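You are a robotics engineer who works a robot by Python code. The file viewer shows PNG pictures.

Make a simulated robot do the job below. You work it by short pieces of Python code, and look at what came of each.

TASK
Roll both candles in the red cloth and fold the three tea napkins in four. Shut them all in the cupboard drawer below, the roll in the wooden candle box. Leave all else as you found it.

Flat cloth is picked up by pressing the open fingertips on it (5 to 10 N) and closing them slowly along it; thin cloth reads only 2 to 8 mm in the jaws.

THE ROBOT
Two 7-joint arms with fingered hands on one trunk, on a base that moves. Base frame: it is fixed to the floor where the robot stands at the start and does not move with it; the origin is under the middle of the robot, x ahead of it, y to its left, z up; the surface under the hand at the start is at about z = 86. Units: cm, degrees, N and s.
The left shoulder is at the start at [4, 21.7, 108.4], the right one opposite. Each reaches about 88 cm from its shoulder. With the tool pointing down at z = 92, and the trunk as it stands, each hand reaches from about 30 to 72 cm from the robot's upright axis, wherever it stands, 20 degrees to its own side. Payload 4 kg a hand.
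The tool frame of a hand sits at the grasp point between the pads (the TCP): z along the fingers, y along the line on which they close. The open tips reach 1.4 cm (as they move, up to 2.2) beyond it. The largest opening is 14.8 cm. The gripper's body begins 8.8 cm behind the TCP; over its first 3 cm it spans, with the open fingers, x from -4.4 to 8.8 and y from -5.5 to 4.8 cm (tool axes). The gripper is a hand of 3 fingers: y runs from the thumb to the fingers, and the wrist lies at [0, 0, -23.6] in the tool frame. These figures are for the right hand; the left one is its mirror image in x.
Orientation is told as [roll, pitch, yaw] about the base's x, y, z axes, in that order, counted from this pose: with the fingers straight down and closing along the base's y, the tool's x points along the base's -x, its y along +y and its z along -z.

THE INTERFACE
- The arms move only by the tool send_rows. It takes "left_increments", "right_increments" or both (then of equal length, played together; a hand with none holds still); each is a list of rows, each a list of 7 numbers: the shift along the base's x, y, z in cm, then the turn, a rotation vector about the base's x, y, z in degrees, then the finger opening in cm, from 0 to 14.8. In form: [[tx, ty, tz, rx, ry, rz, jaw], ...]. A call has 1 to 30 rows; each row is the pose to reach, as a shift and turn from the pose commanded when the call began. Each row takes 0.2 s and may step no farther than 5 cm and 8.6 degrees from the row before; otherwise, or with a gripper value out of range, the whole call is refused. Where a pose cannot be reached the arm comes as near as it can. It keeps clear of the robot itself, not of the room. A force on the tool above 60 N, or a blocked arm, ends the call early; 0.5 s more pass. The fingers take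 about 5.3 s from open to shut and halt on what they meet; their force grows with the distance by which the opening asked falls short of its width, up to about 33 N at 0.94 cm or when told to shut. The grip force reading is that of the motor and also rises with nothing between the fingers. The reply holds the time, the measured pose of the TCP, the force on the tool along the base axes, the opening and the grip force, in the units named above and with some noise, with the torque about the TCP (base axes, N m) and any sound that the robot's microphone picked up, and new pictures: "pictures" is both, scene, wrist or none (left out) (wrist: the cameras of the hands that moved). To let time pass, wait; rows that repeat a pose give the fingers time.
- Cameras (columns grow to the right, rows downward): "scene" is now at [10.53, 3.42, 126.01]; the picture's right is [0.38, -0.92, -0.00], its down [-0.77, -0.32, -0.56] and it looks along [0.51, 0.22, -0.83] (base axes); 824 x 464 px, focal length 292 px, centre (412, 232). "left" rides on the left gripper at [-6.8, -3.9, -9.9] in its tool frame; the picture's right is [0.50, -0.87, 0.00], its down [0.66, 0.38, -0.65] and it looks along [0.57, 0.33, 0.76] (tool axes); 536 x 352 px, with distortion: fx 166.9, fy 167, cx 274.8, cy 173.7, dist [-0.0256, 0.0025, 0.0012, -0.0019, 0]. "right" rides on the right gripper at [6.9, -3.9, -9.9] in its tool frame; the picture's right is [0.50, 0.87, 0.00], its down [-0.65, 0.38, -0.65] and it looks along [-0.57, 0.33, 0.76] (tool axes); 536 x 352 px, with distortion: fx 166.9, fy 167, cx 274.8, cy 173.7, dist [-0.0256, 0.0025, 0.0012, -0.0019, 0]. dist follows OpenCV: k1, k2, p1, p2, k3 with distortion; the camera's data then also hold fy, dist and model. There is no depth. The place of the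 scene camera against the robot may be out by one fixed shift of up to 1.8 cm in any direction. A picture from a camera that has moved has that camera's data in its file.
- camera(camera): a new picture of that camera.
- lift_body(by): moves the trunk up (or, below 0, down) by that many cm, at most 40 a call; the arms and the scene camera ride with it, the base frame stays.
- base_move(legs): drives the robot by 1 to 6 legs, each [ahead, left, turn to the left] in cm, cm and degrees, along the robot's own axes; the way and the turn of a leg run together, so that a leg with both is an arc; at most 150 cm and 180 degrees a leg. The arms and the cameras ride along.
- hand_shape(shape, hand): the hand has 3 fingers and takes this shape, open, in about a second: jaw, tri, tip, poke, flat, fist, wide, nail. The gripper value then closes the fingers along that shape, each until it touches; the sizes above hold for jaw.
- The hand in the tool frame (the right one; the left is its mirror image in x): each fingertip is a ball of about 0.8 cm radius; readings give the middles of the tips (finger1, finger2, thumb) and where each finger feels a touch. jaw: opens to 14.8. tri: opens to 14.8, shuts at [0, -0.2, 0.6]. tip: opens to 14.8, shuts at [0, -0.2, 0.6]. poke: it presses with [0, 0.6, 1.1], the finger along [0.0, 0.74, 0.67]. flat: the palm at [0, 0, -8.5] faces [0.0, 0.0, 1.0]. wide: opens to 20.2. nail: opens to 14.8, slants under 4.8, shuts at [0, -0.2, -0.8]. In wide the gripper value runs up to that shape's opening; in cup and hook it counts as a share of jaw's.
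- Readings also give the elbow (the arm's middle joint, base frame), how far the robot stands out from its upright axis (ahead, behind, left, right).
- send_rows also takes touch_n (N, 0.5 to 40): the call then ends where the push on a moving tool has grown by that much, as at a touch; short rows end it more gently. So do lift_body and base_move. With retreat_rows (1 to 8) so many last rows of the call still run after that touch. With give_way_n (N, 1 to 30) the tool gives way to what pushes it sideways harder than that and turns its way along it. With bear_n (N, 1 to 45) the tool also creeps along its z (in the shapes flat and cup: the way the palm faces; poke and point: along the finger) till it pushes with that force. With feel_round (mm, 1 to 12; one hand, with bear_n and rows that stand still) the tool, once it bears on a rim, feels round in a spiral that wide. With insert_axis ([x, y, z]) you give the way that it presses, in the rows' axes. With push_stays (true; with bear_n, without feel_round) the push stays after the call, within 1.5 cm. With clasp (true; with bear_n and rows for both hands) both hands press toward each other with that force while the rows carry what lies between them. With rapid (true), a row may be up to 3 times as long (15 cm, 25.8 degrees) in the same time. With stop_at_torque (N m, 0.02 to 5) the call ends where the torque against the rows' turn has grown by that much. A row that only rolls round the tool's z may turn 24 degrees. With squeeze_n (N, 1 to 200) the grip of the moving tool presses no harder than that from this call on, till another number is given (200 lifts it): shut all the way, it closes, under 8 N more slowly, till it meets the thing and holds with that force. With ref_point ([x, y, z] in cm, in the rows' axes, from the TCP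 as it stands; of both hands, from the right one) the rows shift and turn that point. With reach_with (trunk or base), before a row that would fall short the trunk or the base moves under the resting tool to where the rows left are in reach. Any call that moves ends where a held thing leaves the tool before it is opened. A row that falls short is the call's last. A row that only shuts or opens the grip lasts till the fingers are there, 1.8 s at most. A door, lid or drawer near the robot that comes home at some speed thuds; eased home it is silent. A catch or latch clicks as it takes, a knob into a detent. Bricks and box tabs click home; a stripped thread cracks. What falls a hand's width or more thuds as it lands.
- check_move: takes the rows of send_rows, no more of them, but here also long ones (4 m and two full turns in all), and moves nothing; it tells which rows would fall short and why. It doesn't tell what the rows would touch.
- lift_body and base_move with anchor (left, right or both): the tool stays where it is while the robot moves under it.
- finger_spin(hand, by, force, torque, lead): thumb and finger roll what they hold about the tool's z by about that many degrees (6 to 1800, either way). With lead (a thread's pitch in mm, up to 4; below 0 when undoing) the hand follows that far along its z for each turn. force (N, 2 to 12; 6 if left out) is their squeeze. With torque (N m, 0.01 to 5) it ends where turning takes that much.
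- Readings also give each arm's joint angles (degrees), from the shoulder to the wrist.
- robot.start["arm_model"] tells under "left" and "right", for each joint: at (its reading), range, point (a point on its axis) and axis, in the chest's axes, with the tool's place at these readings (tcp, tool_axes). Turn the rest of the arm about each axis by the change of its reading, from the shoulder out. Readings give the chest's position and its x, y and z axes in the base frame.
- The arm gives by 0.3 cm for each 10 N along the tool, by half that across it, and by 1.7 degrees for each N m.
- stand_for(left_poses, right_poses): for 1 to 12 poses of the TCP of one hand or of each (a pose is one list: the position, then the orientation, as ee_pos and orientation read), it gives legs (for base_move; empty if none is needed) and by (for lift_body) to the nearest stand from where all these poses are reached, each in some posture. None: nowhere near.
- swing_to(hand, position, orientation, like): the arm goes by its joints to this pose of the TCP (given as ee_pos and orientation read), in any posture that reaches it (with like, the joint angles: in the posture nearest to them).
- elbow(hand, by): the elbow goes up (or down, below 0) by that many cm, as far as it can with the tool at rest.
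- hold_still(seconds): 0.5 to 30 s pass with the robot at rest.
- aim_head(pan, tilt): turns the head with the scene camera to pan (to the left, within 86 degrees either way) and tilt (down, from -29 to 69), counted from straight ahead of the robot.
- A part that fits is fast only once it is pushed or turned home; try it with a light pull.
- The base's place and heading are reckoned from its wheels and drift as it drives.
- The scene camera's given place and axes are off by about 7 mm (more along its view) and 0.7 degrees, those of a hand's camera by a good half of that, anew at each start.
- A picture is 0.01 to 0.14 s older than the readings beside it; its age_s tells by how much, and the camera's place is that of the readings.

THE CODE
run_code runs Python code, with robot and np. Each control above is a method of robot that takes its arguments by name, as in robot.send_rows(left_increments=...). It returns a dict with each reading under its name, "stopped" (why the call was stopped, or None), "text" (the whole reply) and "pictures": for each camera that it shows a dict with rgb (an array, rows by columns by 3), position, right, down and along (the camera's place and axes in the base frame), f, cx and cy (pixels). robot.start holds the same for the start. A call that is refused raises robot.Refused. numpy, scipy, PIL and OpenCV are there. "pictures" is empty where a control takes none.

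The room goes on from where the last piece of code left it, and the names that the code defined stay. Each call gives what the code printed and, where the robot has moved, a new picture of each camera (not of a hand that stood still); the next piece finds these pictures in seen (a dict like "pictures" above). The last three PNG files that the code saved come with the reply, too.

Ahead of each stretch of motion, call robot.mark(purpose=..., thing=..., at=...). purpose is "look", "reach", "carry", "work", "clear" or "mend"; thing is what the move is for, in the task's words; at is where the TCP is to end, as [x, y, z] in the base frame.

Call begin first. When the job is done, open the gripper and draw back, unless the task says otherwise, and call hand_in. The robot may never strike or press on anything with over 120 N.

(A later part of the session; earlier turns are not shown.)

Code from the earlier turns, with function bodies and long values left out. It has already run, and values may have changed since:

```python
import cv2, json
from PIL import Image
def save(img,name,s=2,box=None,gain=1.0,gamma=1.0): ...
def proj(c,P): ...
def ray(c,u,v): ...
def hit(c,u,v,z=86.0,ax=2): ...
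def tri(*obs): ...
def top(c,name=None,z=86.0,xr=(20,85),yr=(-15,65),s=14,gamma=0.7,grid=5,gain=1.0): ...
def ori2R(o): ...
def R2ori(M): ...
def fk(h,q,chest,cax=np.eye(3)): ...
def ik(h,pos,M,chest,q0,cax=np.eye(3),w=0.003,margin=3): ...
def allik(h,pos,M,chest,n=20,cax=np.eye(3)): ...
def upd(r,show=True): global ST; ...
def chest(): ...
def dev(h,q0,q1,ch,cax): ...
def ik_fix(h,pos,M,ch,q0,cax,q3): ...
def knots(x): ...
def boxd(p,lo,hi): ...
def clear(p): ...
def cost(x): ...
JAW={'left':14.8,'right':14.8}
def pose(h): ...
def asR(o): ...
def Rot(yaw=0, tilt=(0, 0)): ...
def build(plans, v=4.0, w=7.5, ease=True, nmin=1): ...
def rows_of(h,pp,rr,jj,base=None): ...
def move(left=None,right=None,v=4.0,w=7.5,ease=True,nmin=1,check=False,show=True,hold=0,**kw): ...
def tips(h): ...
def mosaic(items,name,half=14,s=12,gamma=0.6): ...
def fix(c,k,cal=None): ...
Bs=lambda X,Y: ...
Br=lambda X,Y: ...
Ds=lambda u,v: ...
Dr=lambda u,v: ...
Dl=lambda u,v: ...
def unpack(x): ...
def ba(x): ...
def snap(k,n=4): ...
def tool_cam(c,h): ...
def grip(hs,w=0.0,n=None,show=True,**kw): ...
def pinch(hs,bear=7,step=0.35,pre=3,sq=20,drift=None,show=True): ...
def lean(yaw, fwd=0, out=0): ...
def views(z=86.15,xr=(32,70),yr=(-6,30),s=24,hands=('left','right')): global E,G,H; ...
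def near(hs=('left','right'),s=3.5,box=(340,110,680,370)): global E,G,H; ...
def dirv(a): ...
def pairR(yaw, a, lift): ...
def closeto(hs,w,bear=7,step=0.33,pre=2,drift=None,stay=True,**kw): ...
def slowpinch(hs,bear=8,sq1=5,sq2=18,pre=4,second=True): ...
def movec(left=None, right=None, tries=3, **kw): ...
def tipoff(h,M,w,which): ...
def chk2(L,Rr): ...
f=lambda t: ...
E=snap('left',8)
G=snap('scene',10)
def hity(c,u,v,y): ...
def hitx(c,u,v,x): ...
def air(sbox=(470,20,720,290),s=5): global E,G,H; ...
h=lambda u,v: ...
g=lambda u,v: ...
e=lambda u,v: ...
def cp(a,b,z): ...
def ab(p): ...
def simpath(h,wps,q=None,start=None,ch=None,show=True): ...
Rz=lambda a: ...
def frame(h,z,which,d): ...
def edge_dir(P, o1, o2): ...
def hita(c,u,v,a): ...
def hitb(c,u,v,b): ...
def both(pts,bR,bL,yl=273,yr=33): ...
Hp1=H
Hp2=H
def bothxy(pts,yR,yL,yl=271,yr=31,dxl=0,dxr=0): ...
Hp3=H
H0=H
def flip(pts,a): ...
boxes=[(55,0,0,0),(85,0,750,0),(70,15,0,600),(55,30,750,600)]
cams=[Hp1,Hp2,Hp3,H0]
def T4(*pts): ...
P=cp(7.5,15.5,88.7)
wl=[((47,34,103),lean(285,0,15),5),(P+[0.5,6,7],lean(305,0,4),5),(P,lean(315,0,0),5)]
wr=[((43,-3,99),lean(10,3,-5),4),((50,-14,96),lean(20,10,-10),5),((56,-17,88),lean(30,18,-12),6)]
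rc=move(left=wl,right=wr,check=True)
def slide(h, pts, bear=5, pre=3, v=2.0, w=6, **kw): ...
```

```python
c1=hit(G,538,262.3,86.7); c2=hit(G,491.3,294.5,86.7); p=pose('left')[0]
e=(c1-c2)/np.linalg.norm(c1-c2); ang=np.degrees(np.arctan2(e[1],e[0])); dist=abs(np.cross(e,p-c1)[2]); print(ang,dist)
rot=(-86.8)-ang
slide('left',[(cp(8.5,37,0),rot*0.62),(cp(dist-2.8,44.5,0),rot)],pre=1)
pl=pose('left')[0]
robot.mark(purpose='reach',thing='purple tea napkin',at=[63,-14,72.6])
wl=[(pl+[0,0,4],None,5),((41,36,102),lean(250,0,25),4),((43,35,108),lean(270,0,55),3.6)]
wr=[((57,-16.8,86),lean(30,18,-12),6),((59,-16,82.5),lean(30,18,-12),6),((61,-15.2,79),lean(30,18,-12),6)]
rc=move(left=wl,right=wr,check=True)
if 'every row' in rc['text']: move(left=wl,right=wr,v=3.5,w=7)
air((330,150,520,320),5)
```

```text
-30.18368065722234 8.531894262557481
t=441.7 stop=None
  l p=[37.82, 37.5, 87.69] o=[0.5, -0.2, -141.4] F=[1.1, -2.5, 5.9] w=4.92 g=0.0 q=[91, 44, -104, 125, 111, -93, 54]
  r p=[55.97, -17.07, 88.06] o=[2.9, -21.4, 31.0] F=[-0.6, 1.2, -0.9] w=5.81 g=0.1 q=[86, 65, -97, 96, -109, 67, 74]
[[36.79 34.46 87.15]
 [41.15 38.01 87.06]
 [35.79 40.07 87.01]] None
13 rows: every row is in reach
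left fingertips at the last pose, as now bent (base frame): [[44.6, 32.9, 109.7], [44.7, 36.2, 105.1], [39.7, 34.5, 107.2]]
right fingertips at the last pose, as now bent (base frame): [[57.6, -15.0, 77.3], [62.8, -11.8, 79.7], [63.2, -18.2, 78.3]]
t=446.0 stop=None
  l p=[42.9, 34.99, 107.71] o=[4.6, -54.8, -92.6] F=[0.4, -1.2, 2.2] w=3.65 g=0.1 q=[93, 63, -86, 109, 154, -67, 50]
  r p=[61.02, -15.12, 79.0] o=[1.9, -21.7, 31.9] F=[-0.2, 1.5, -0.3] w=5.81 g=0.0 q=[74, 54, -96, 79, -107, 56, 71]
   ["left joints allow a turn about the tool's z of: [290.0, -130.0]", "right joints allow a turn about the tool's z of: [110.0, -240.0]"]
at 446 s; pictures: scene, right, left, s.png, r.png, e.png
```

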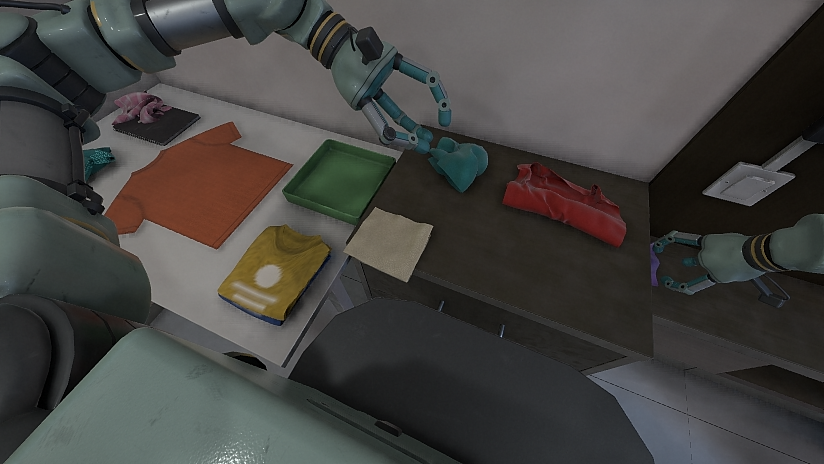

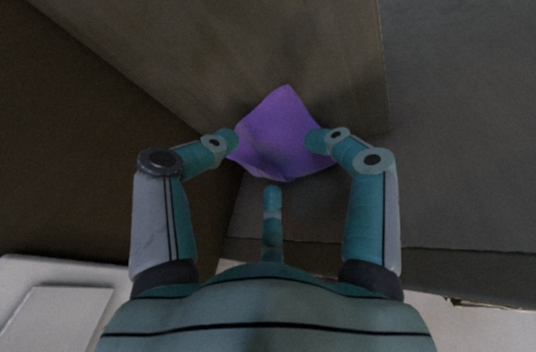

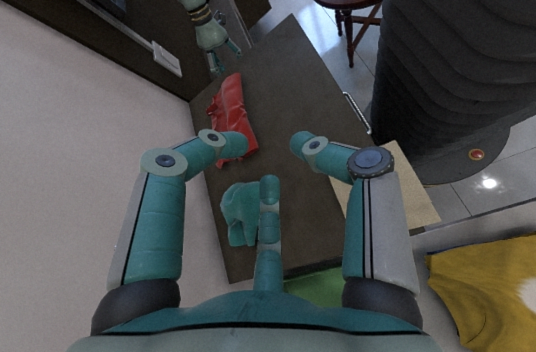

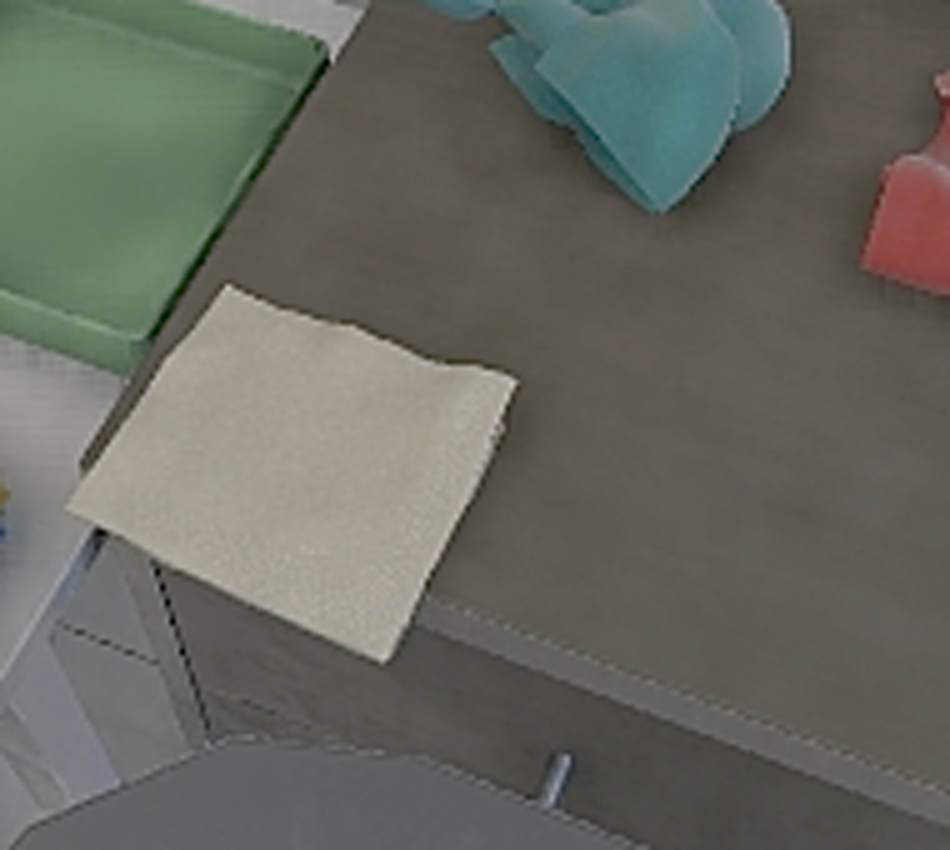

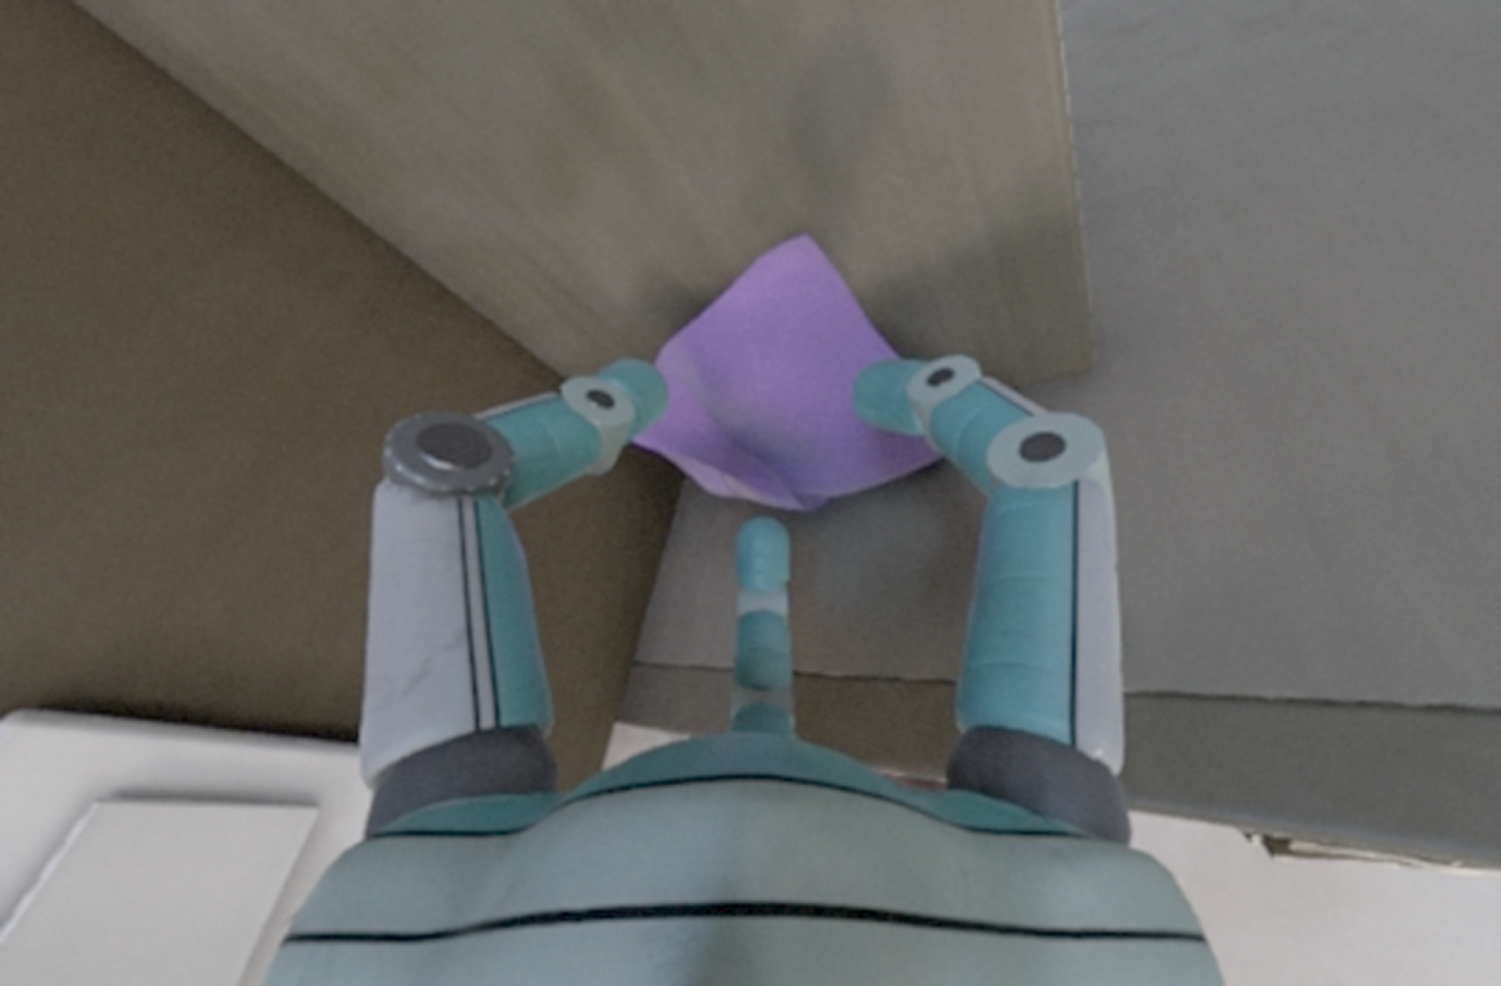

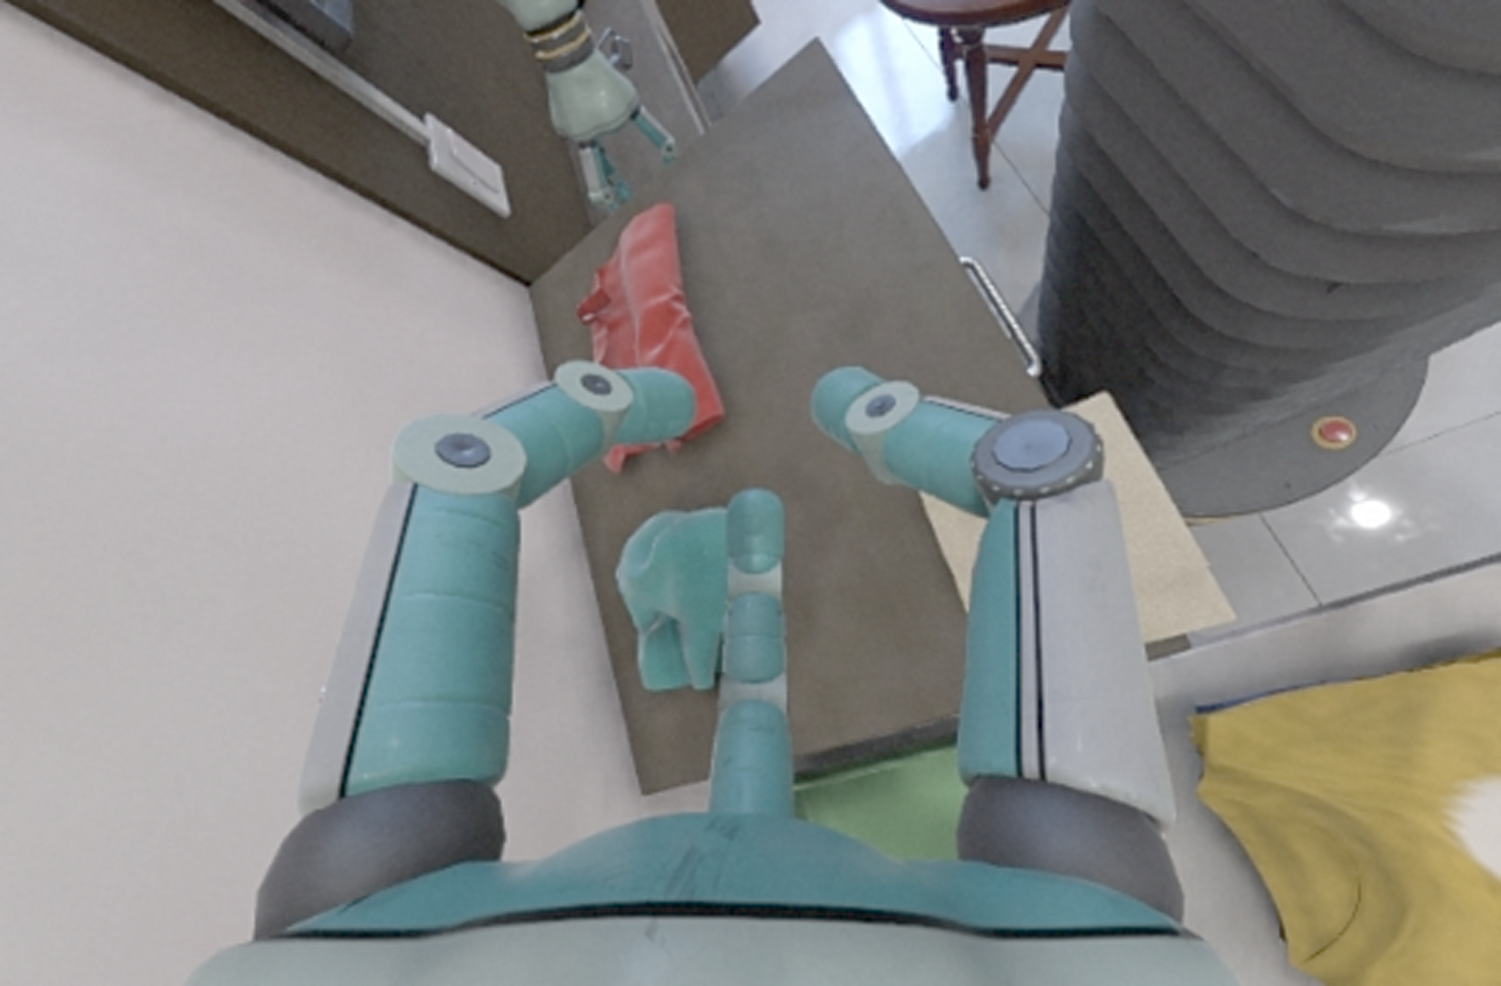

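```python
H=snap('right',10); Hq=H
save(H,'r.png',9,box=(215,70,345,190),gamma=0.55)
a=Hp3['rgb'][25:115,85:195]; a=cv2.resize((np.clip((a/255.)**0.4,0,1)*255).astype(np.uint8),None,fx=10,fy=10,interpolation=cv2.INTER_CUBIC); Image.fromarray(a).save('p.png')
P1=np.array([59.56,-17.17,71.42]); print(proj(H,P1), tri((H,288,84),(Hp3,104.2,31.6),(H0,87.6,53.6)))
# near edge profile
for u,v in [(296,93),(302,104),(311,118),(320,127)]:
    d=ray(H,u,v); best=None
    for uv in [(70+x/5,15+(y-600)/5) for x,y in [(172,685),(210,703),(250,727),(290,755),(330,785),(370,820),(410,855),(450,888),(490,925),(530,962)]]:
        p,res=tri((H,u,v),(Hp3,*uv))
        if best is None or res.max()<best[1]: best=(p,res.max())
    print(u,v,best)
```

```text
[288.22896398  82.90313357] (array([ 59.62, -17.12,  71.38]), array([0.05, 0.02, 0.04]))
296 93 (array([ 59.52, -15.62,  70.95]), np.float64(0.08))
302 104 (array([ 59.25, -14.62,  71.24]), np.float64(0.09))
311 118 (array([ 58.99, -12.64,  71.44]), np.float64(0.02))
320 127 (array([ 58.28, -11.69,  72.15]), np.float64(0.03))
at 446 s; pictures: r.png, p.png
```

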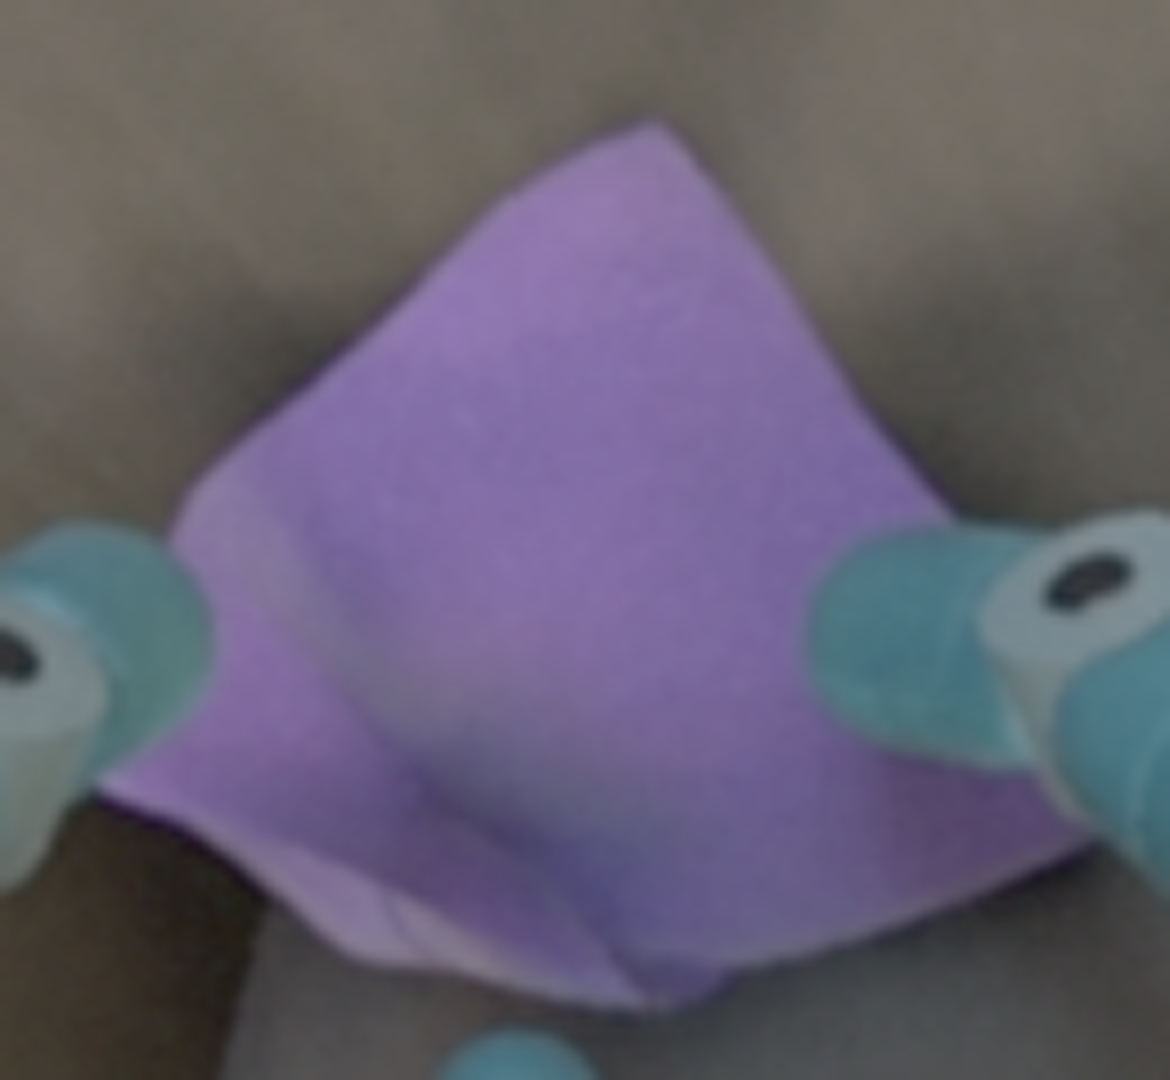

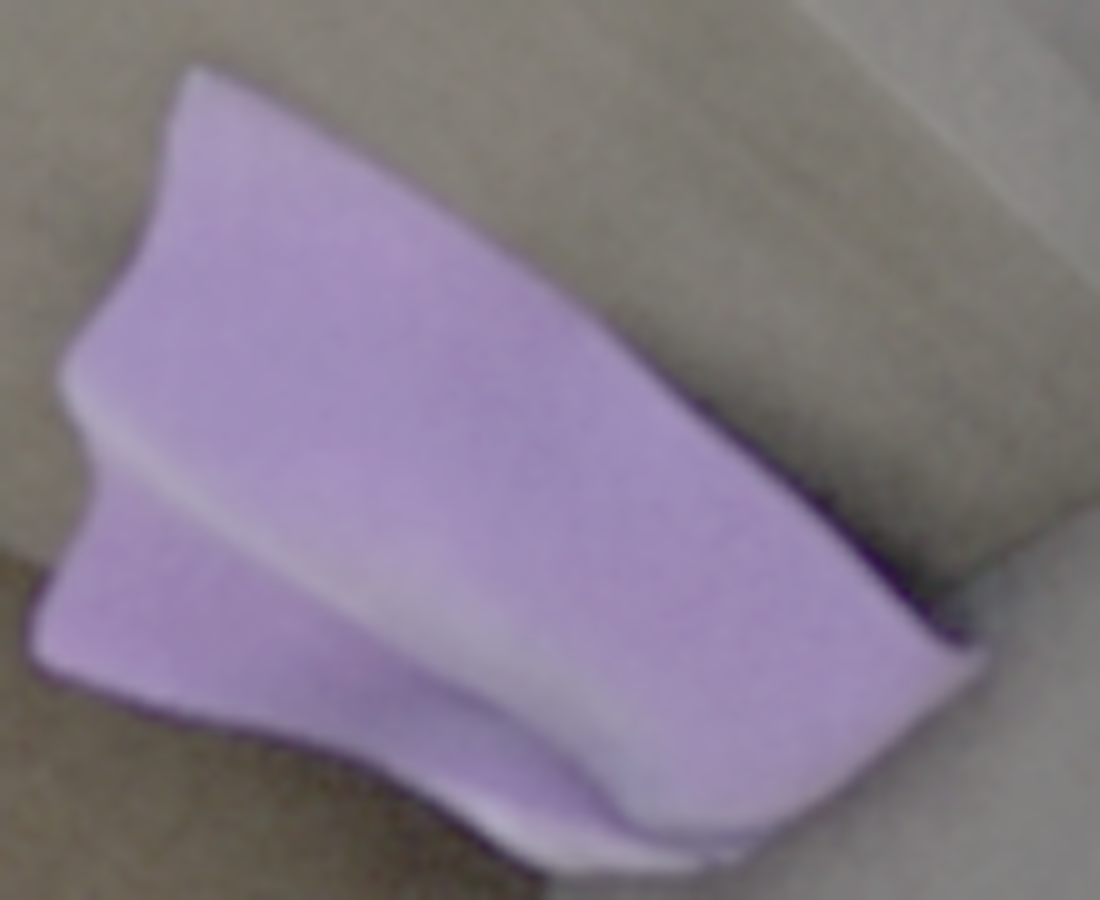

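```python
M=lean(28,5,-3)
wr=[((61.7,-14.2,75),M,6),((61.7,-14.0,73.0),M,6)]
rc=move(right=wr,check=True)
if 'every row' in rc['text']:
    robot.mark(purpose='reach',thing='purple tea napkin',at=[61.7,-14,72.5])
    r=move(right=wr,v=2,w=6,touch_n=6)
    slowpinch('right',bear=5,sq1=6,sq2=16,pre=2)
air((600,200,824,340),4)
```

```text
5 rows: every row is in reach
right fingertips at the last pose, as now bent (base frame): [[58.0, -13.8, 72.1], [63.7, -10.8, 72.7], [63.5, -17.4, 72.3]]
t=449.6 stop=None
  l p=[42.87, 35.03, 107.7] o=[4.6, -54.8, -92.6] F=[0.4, -1.0, 2.3] w=3.65 g=0.0 q=[93, 63, -86, 109, 154, -67, 50]
  r p=[61.71, -13.99, 73.05] o=[0.6, -5.7, 28.2] F=[-0.2, 0.5, 1.8] w=5.86 g=0.1 q=[74, 38, -102, 58, -107, 69, 67]
   ["right joints allow a turn about the tool's z of: [110.0, -240.0]"]
t=453.1 stop=None
  l p=[42.86, 35.05, 107.7] o=[4.6, -54.8, -92.6] F=[0.7, -1.2, 2.4] w=3.65 g=0.0 q=[93, 63, -86, 109, 154, -67, 50]
  r p=[61.76, -14.05, 72.96] o=[0.6, -5.9, 28.2] F=[1.2, 0.3, 4.2] w=0.0 g=5.9 q=[74, 38, -101, 58, -107, 69, 66]
   right [[1.27, 0.86, 0.71], [-1.39, 0.73, 0.59], [-0.07, -0.2, 0.73]] None
t=453.9 stop=None
  l p=[42.87, 35.06, 107.7] o=[4.6, -54.8, -92.6] F=[0.7, -1.2, 2.2] w=3.65 g=0.1 q=[93, 63, -86, 109, 154, -67, 50]
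  r p=[61.74, -14.04, 72.98] o=[0.6, -5.9, 28.2] F=[1.0, 0.7, 3.3] w=0.0 g=16.3 q=[74, 38, -101, 58, -107, 69, 66]
   right [[1.29, 0.8, 0.6], [-1.24, 0.73, 0.6], [-0.02, -0.13, 0.66]] None
at 454 s; pictures: scene, right, s.png, r.png, e.png
```

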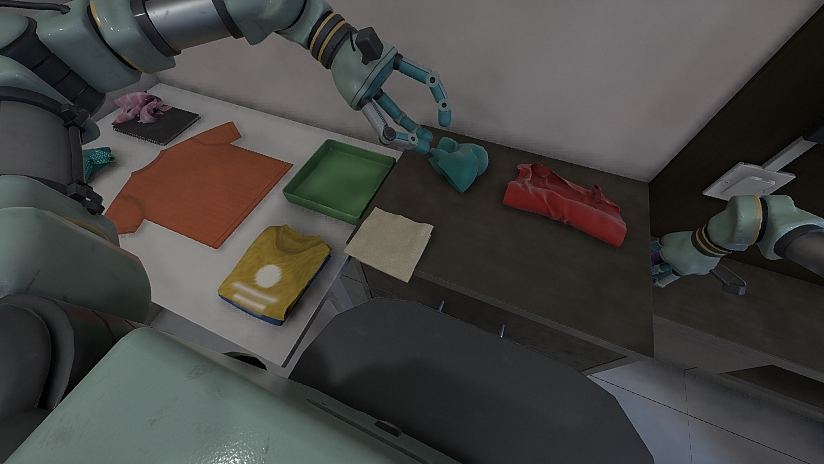

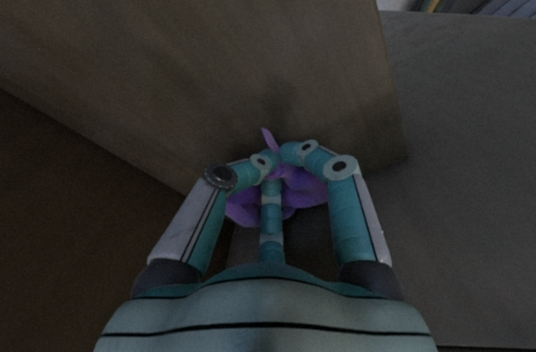

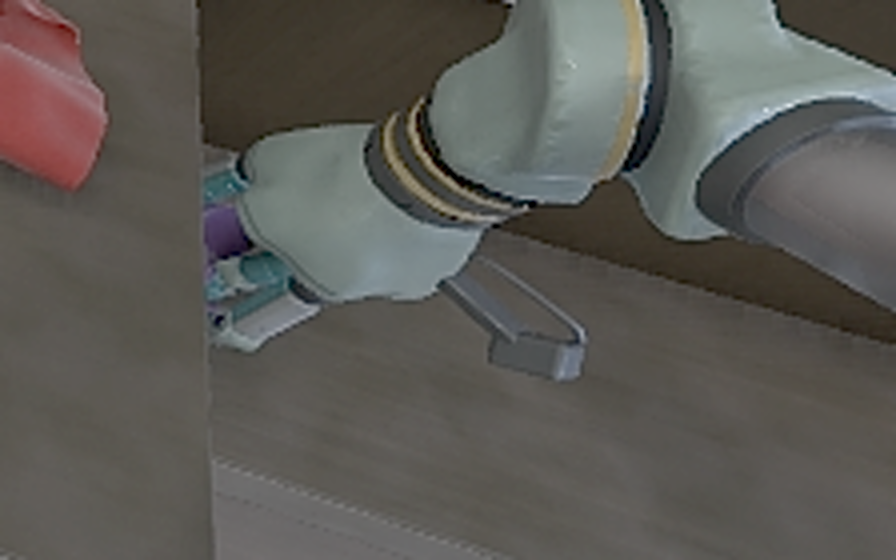

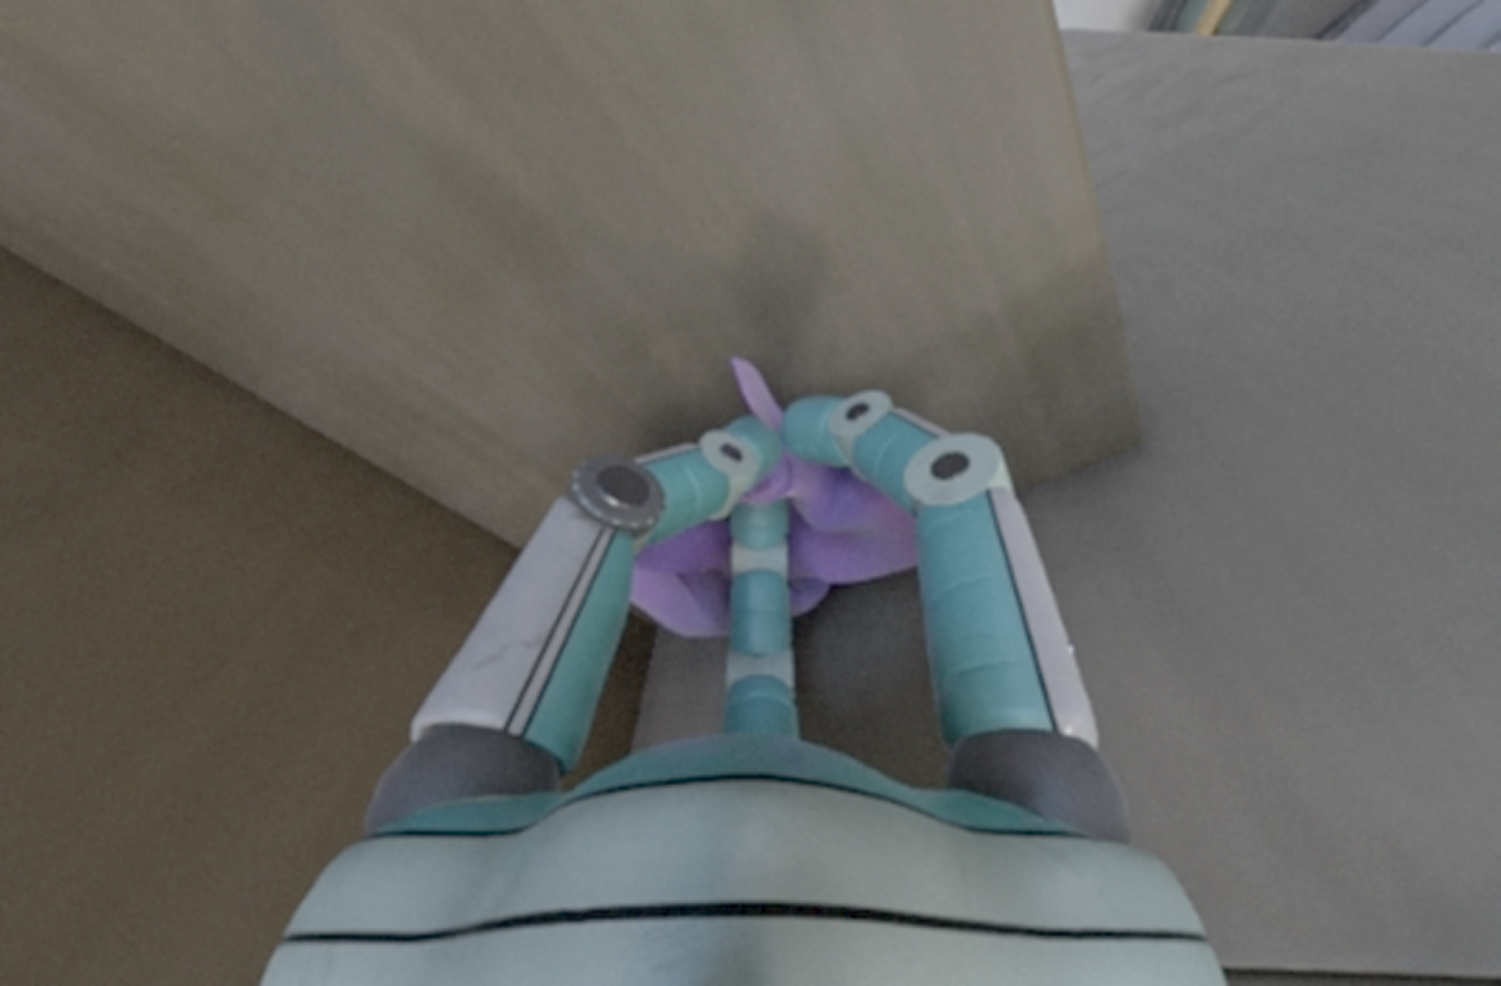

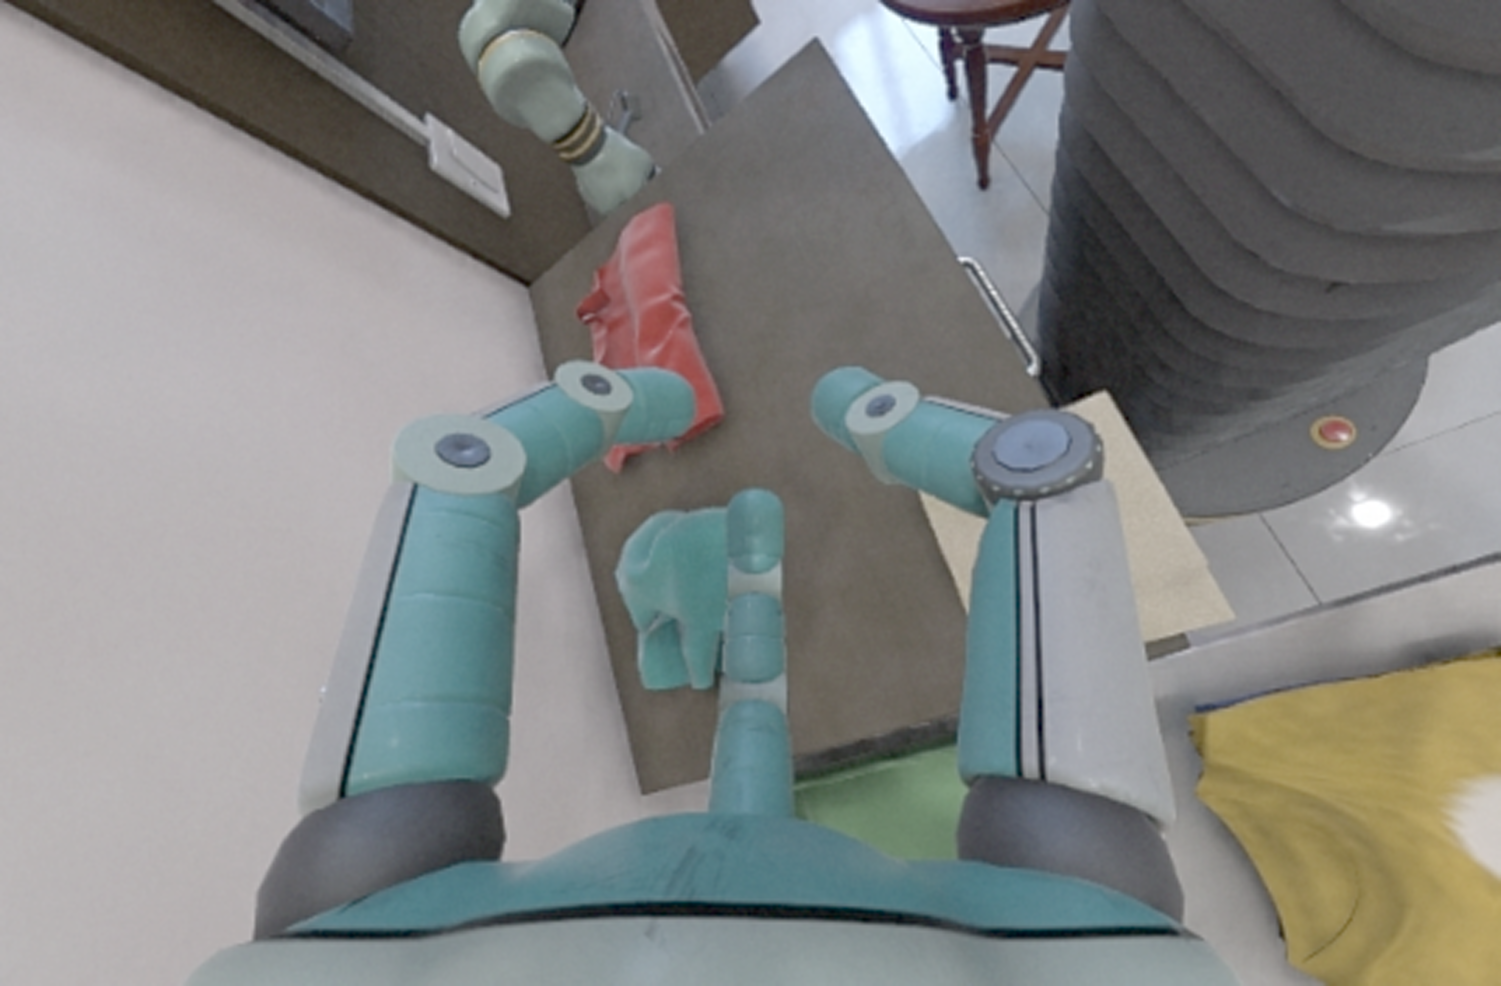

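```python
wr=[((60,-15.5,82),lean(28,6,-6),0),((54,-17,100),lean(26,6,-15),0),((49,-13,117),lean(22,2,-22),0),((47,7,121),lean(15,0,-28),0)]
rc=move(right=wr,check=True)
if 'every row' in rc['text']:
    robot.mark(purpose='carry',thing='purple tea napkin',at=[47,7,121])
    movec(right=wr,v=3.3,w=6,hold=3)
air((460,20,760,320),3.5)
```

```text
19 rows: every row is in reach
right fingertips at the last pose, as now bent (base frame): [[45.5, 7.7, 120.7], [48.0, 8.2, 120.8], [47.0, 7.2, 120.4]]
t=459.0 stop=None
  l p=[42.86, 35.03, 107.71] o=[4.6, -54.8, -92.6] F=[1.0, -0.6, 1.9] w=3.65 g=0.0 q=[93, 63, -86, 109, 154, -67, 50]
  r p=[46.97, 7.03, 120.94] o=[27.6, -5.1, 13.7] F=[-0.6, -0.6, -1.2] w=0.0 g=7.2 q=[116, 41, -83, 93, -87, 106, 104]
   ["right joints allow a turn about the tool's z of: [70.0, -270.0]"]
at 460 s; pictures: scene, right, s.png, r.png, e.png
```

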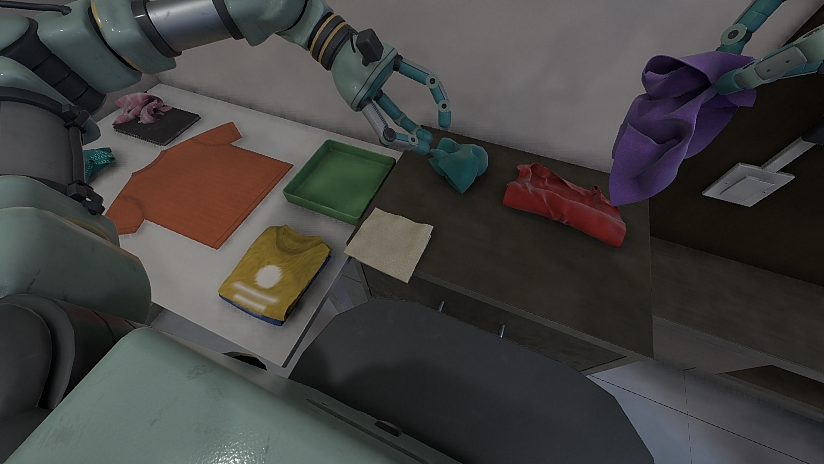

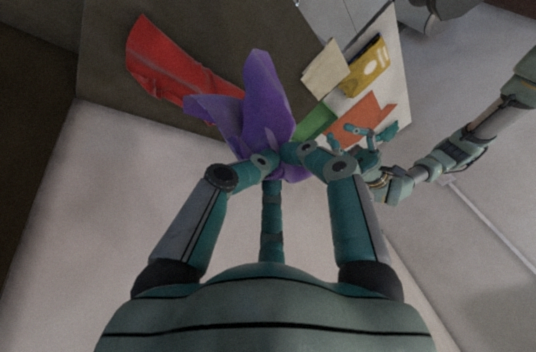

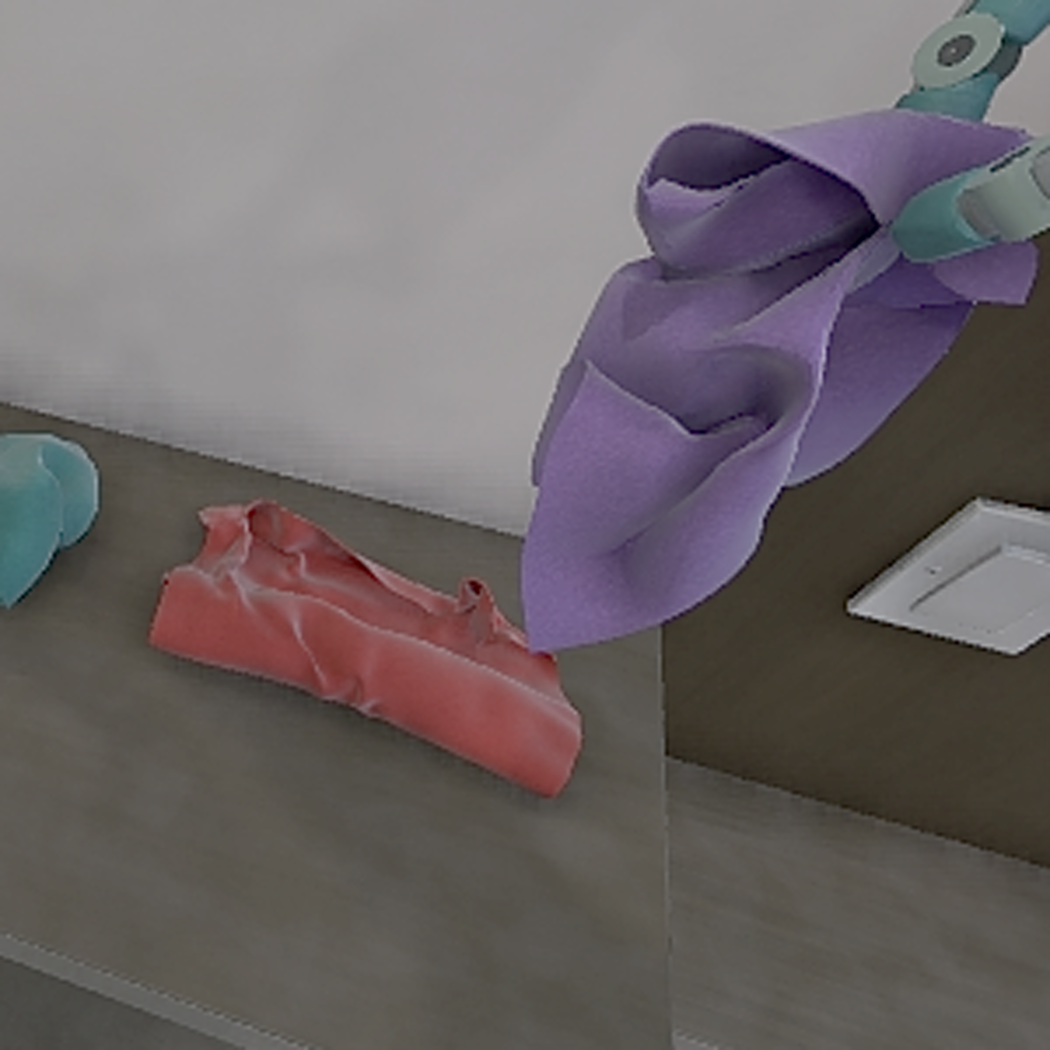

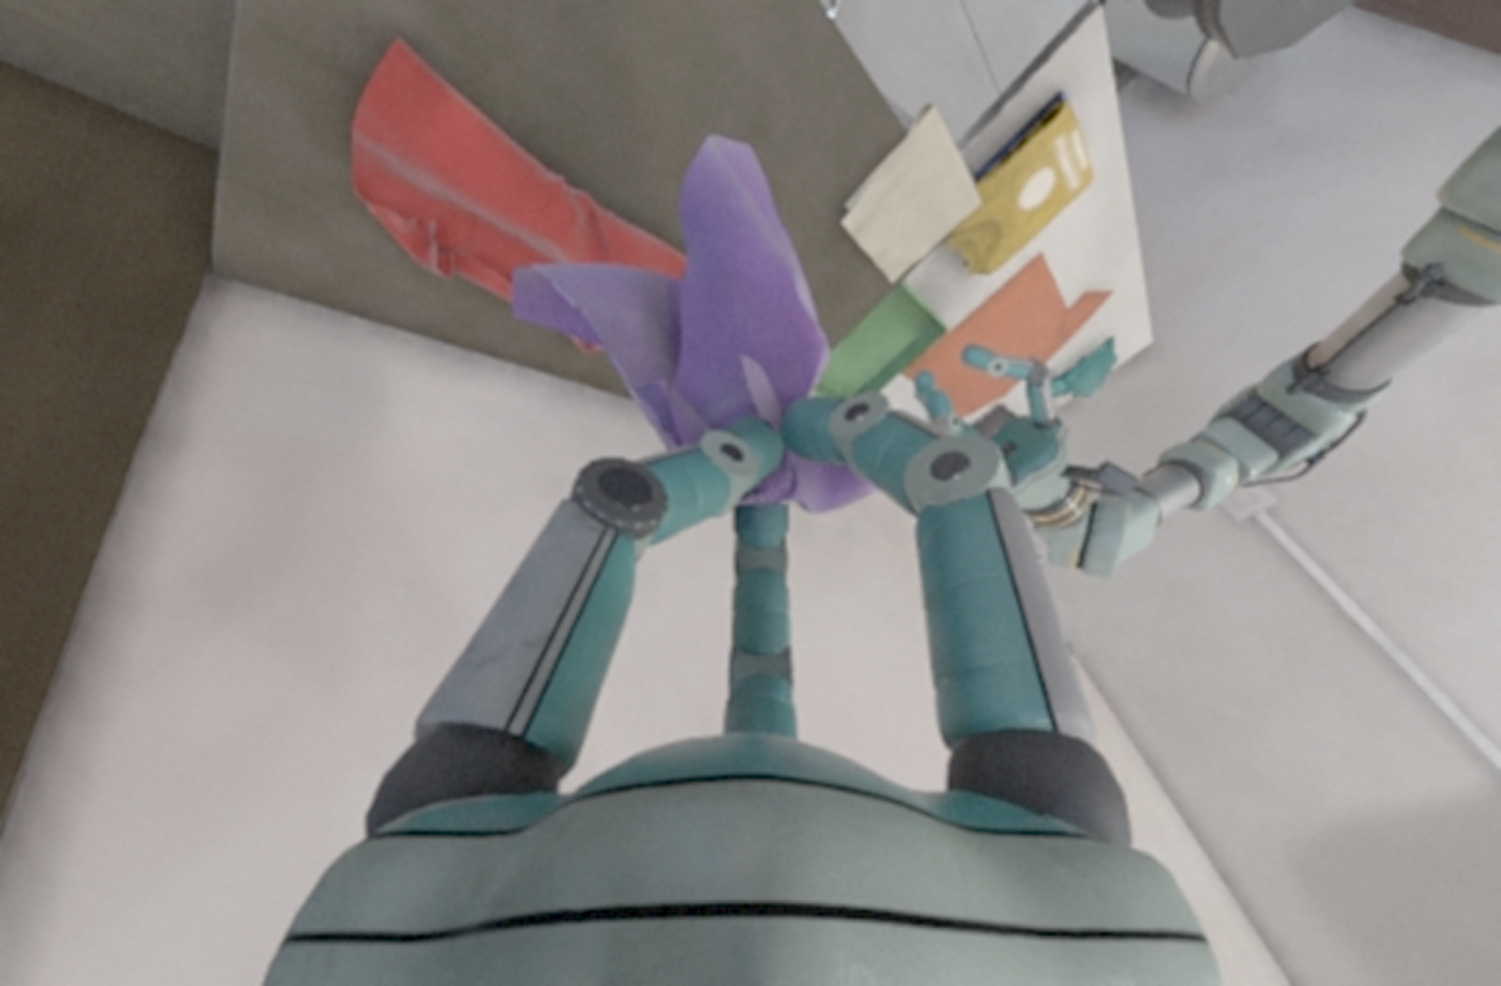

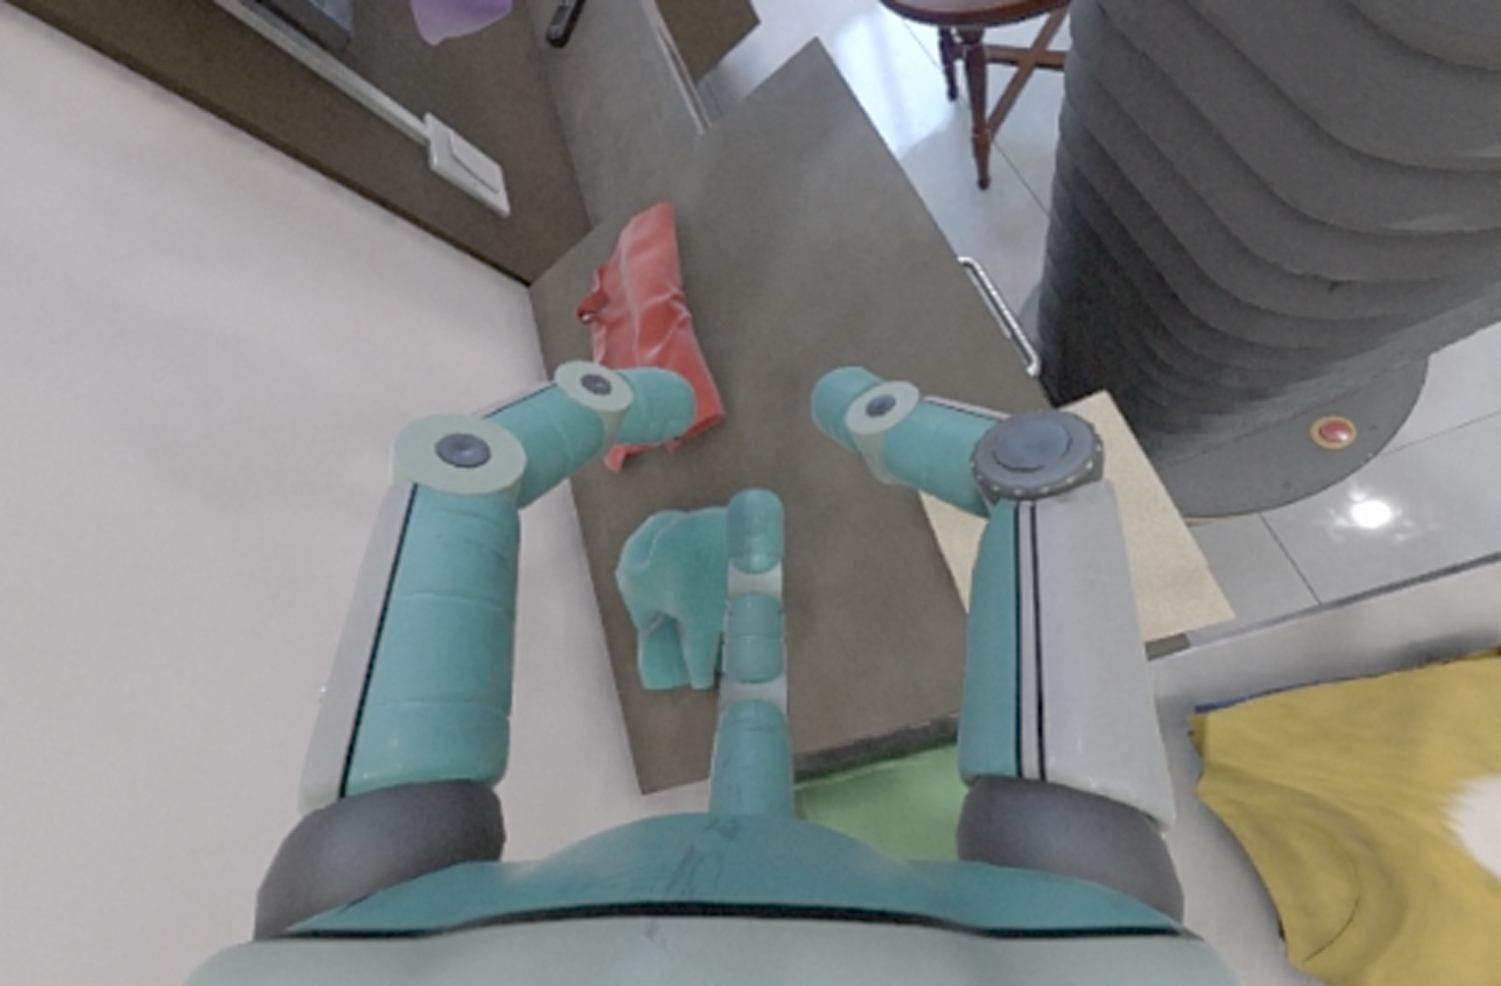

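```python
wr=[((47,7,111),None,0)]; wl=[((42,24,106),lean(275,0,76),3.6)]
rc=move(left=wl,right=wr,check=True)
if 'every row' in rc['text']:
    robot.mark(purpose='reach',thing='corner of the purple tea napkin',at=[42,24,106])
    move(left=wl,right=wr,v=3,w=6,hold=2)
air((540,80,740,280),5); save(E,'e.png',5,box=(160,0,380,180),gamma=0.6); save(H,'r.png',6,box=(160,30,340,200),gamma=0.6)
```

```text
5 rows: every row is in reach
left fingertips at the last pose, as now bent (base frame): [[43.5, 23.0, 108.0], [43.3, 24.0, 103.7], [39.5, 23.2, 105.9]]
right fingertips at the last pose, as now bent (base frame): [[45.5, 7.7, 110.6], [48.1, 8.1, 110.9], [47.0, 7.1, 110.3]]
t=461.8 stop=None
  l p=[42.02, 23.98, 106.07] o=[-6.9, -75.7, -79.6] F=[0.8, -0.5, 3.4] w=3.62 g=0.2 q=[70, 55, -74, 117, 148, -41, 41]
  r p=[46.95, 7.0, 110.98] o=[27.7, -5.2, 13.8] F=[-0.6, 0.4, -0.7] w=0.0 g=7.4 q=[104, 45, -83, 104, -90, 94, 111]
   ["left joints allow a turn about the tool's z of: [300.0, -140.0]", "right joints allow a turn about the tool's z of: [60.0, -280.0]"]
at 462 s; pictures: scene, right, left, s.png, e.png, r.png
```

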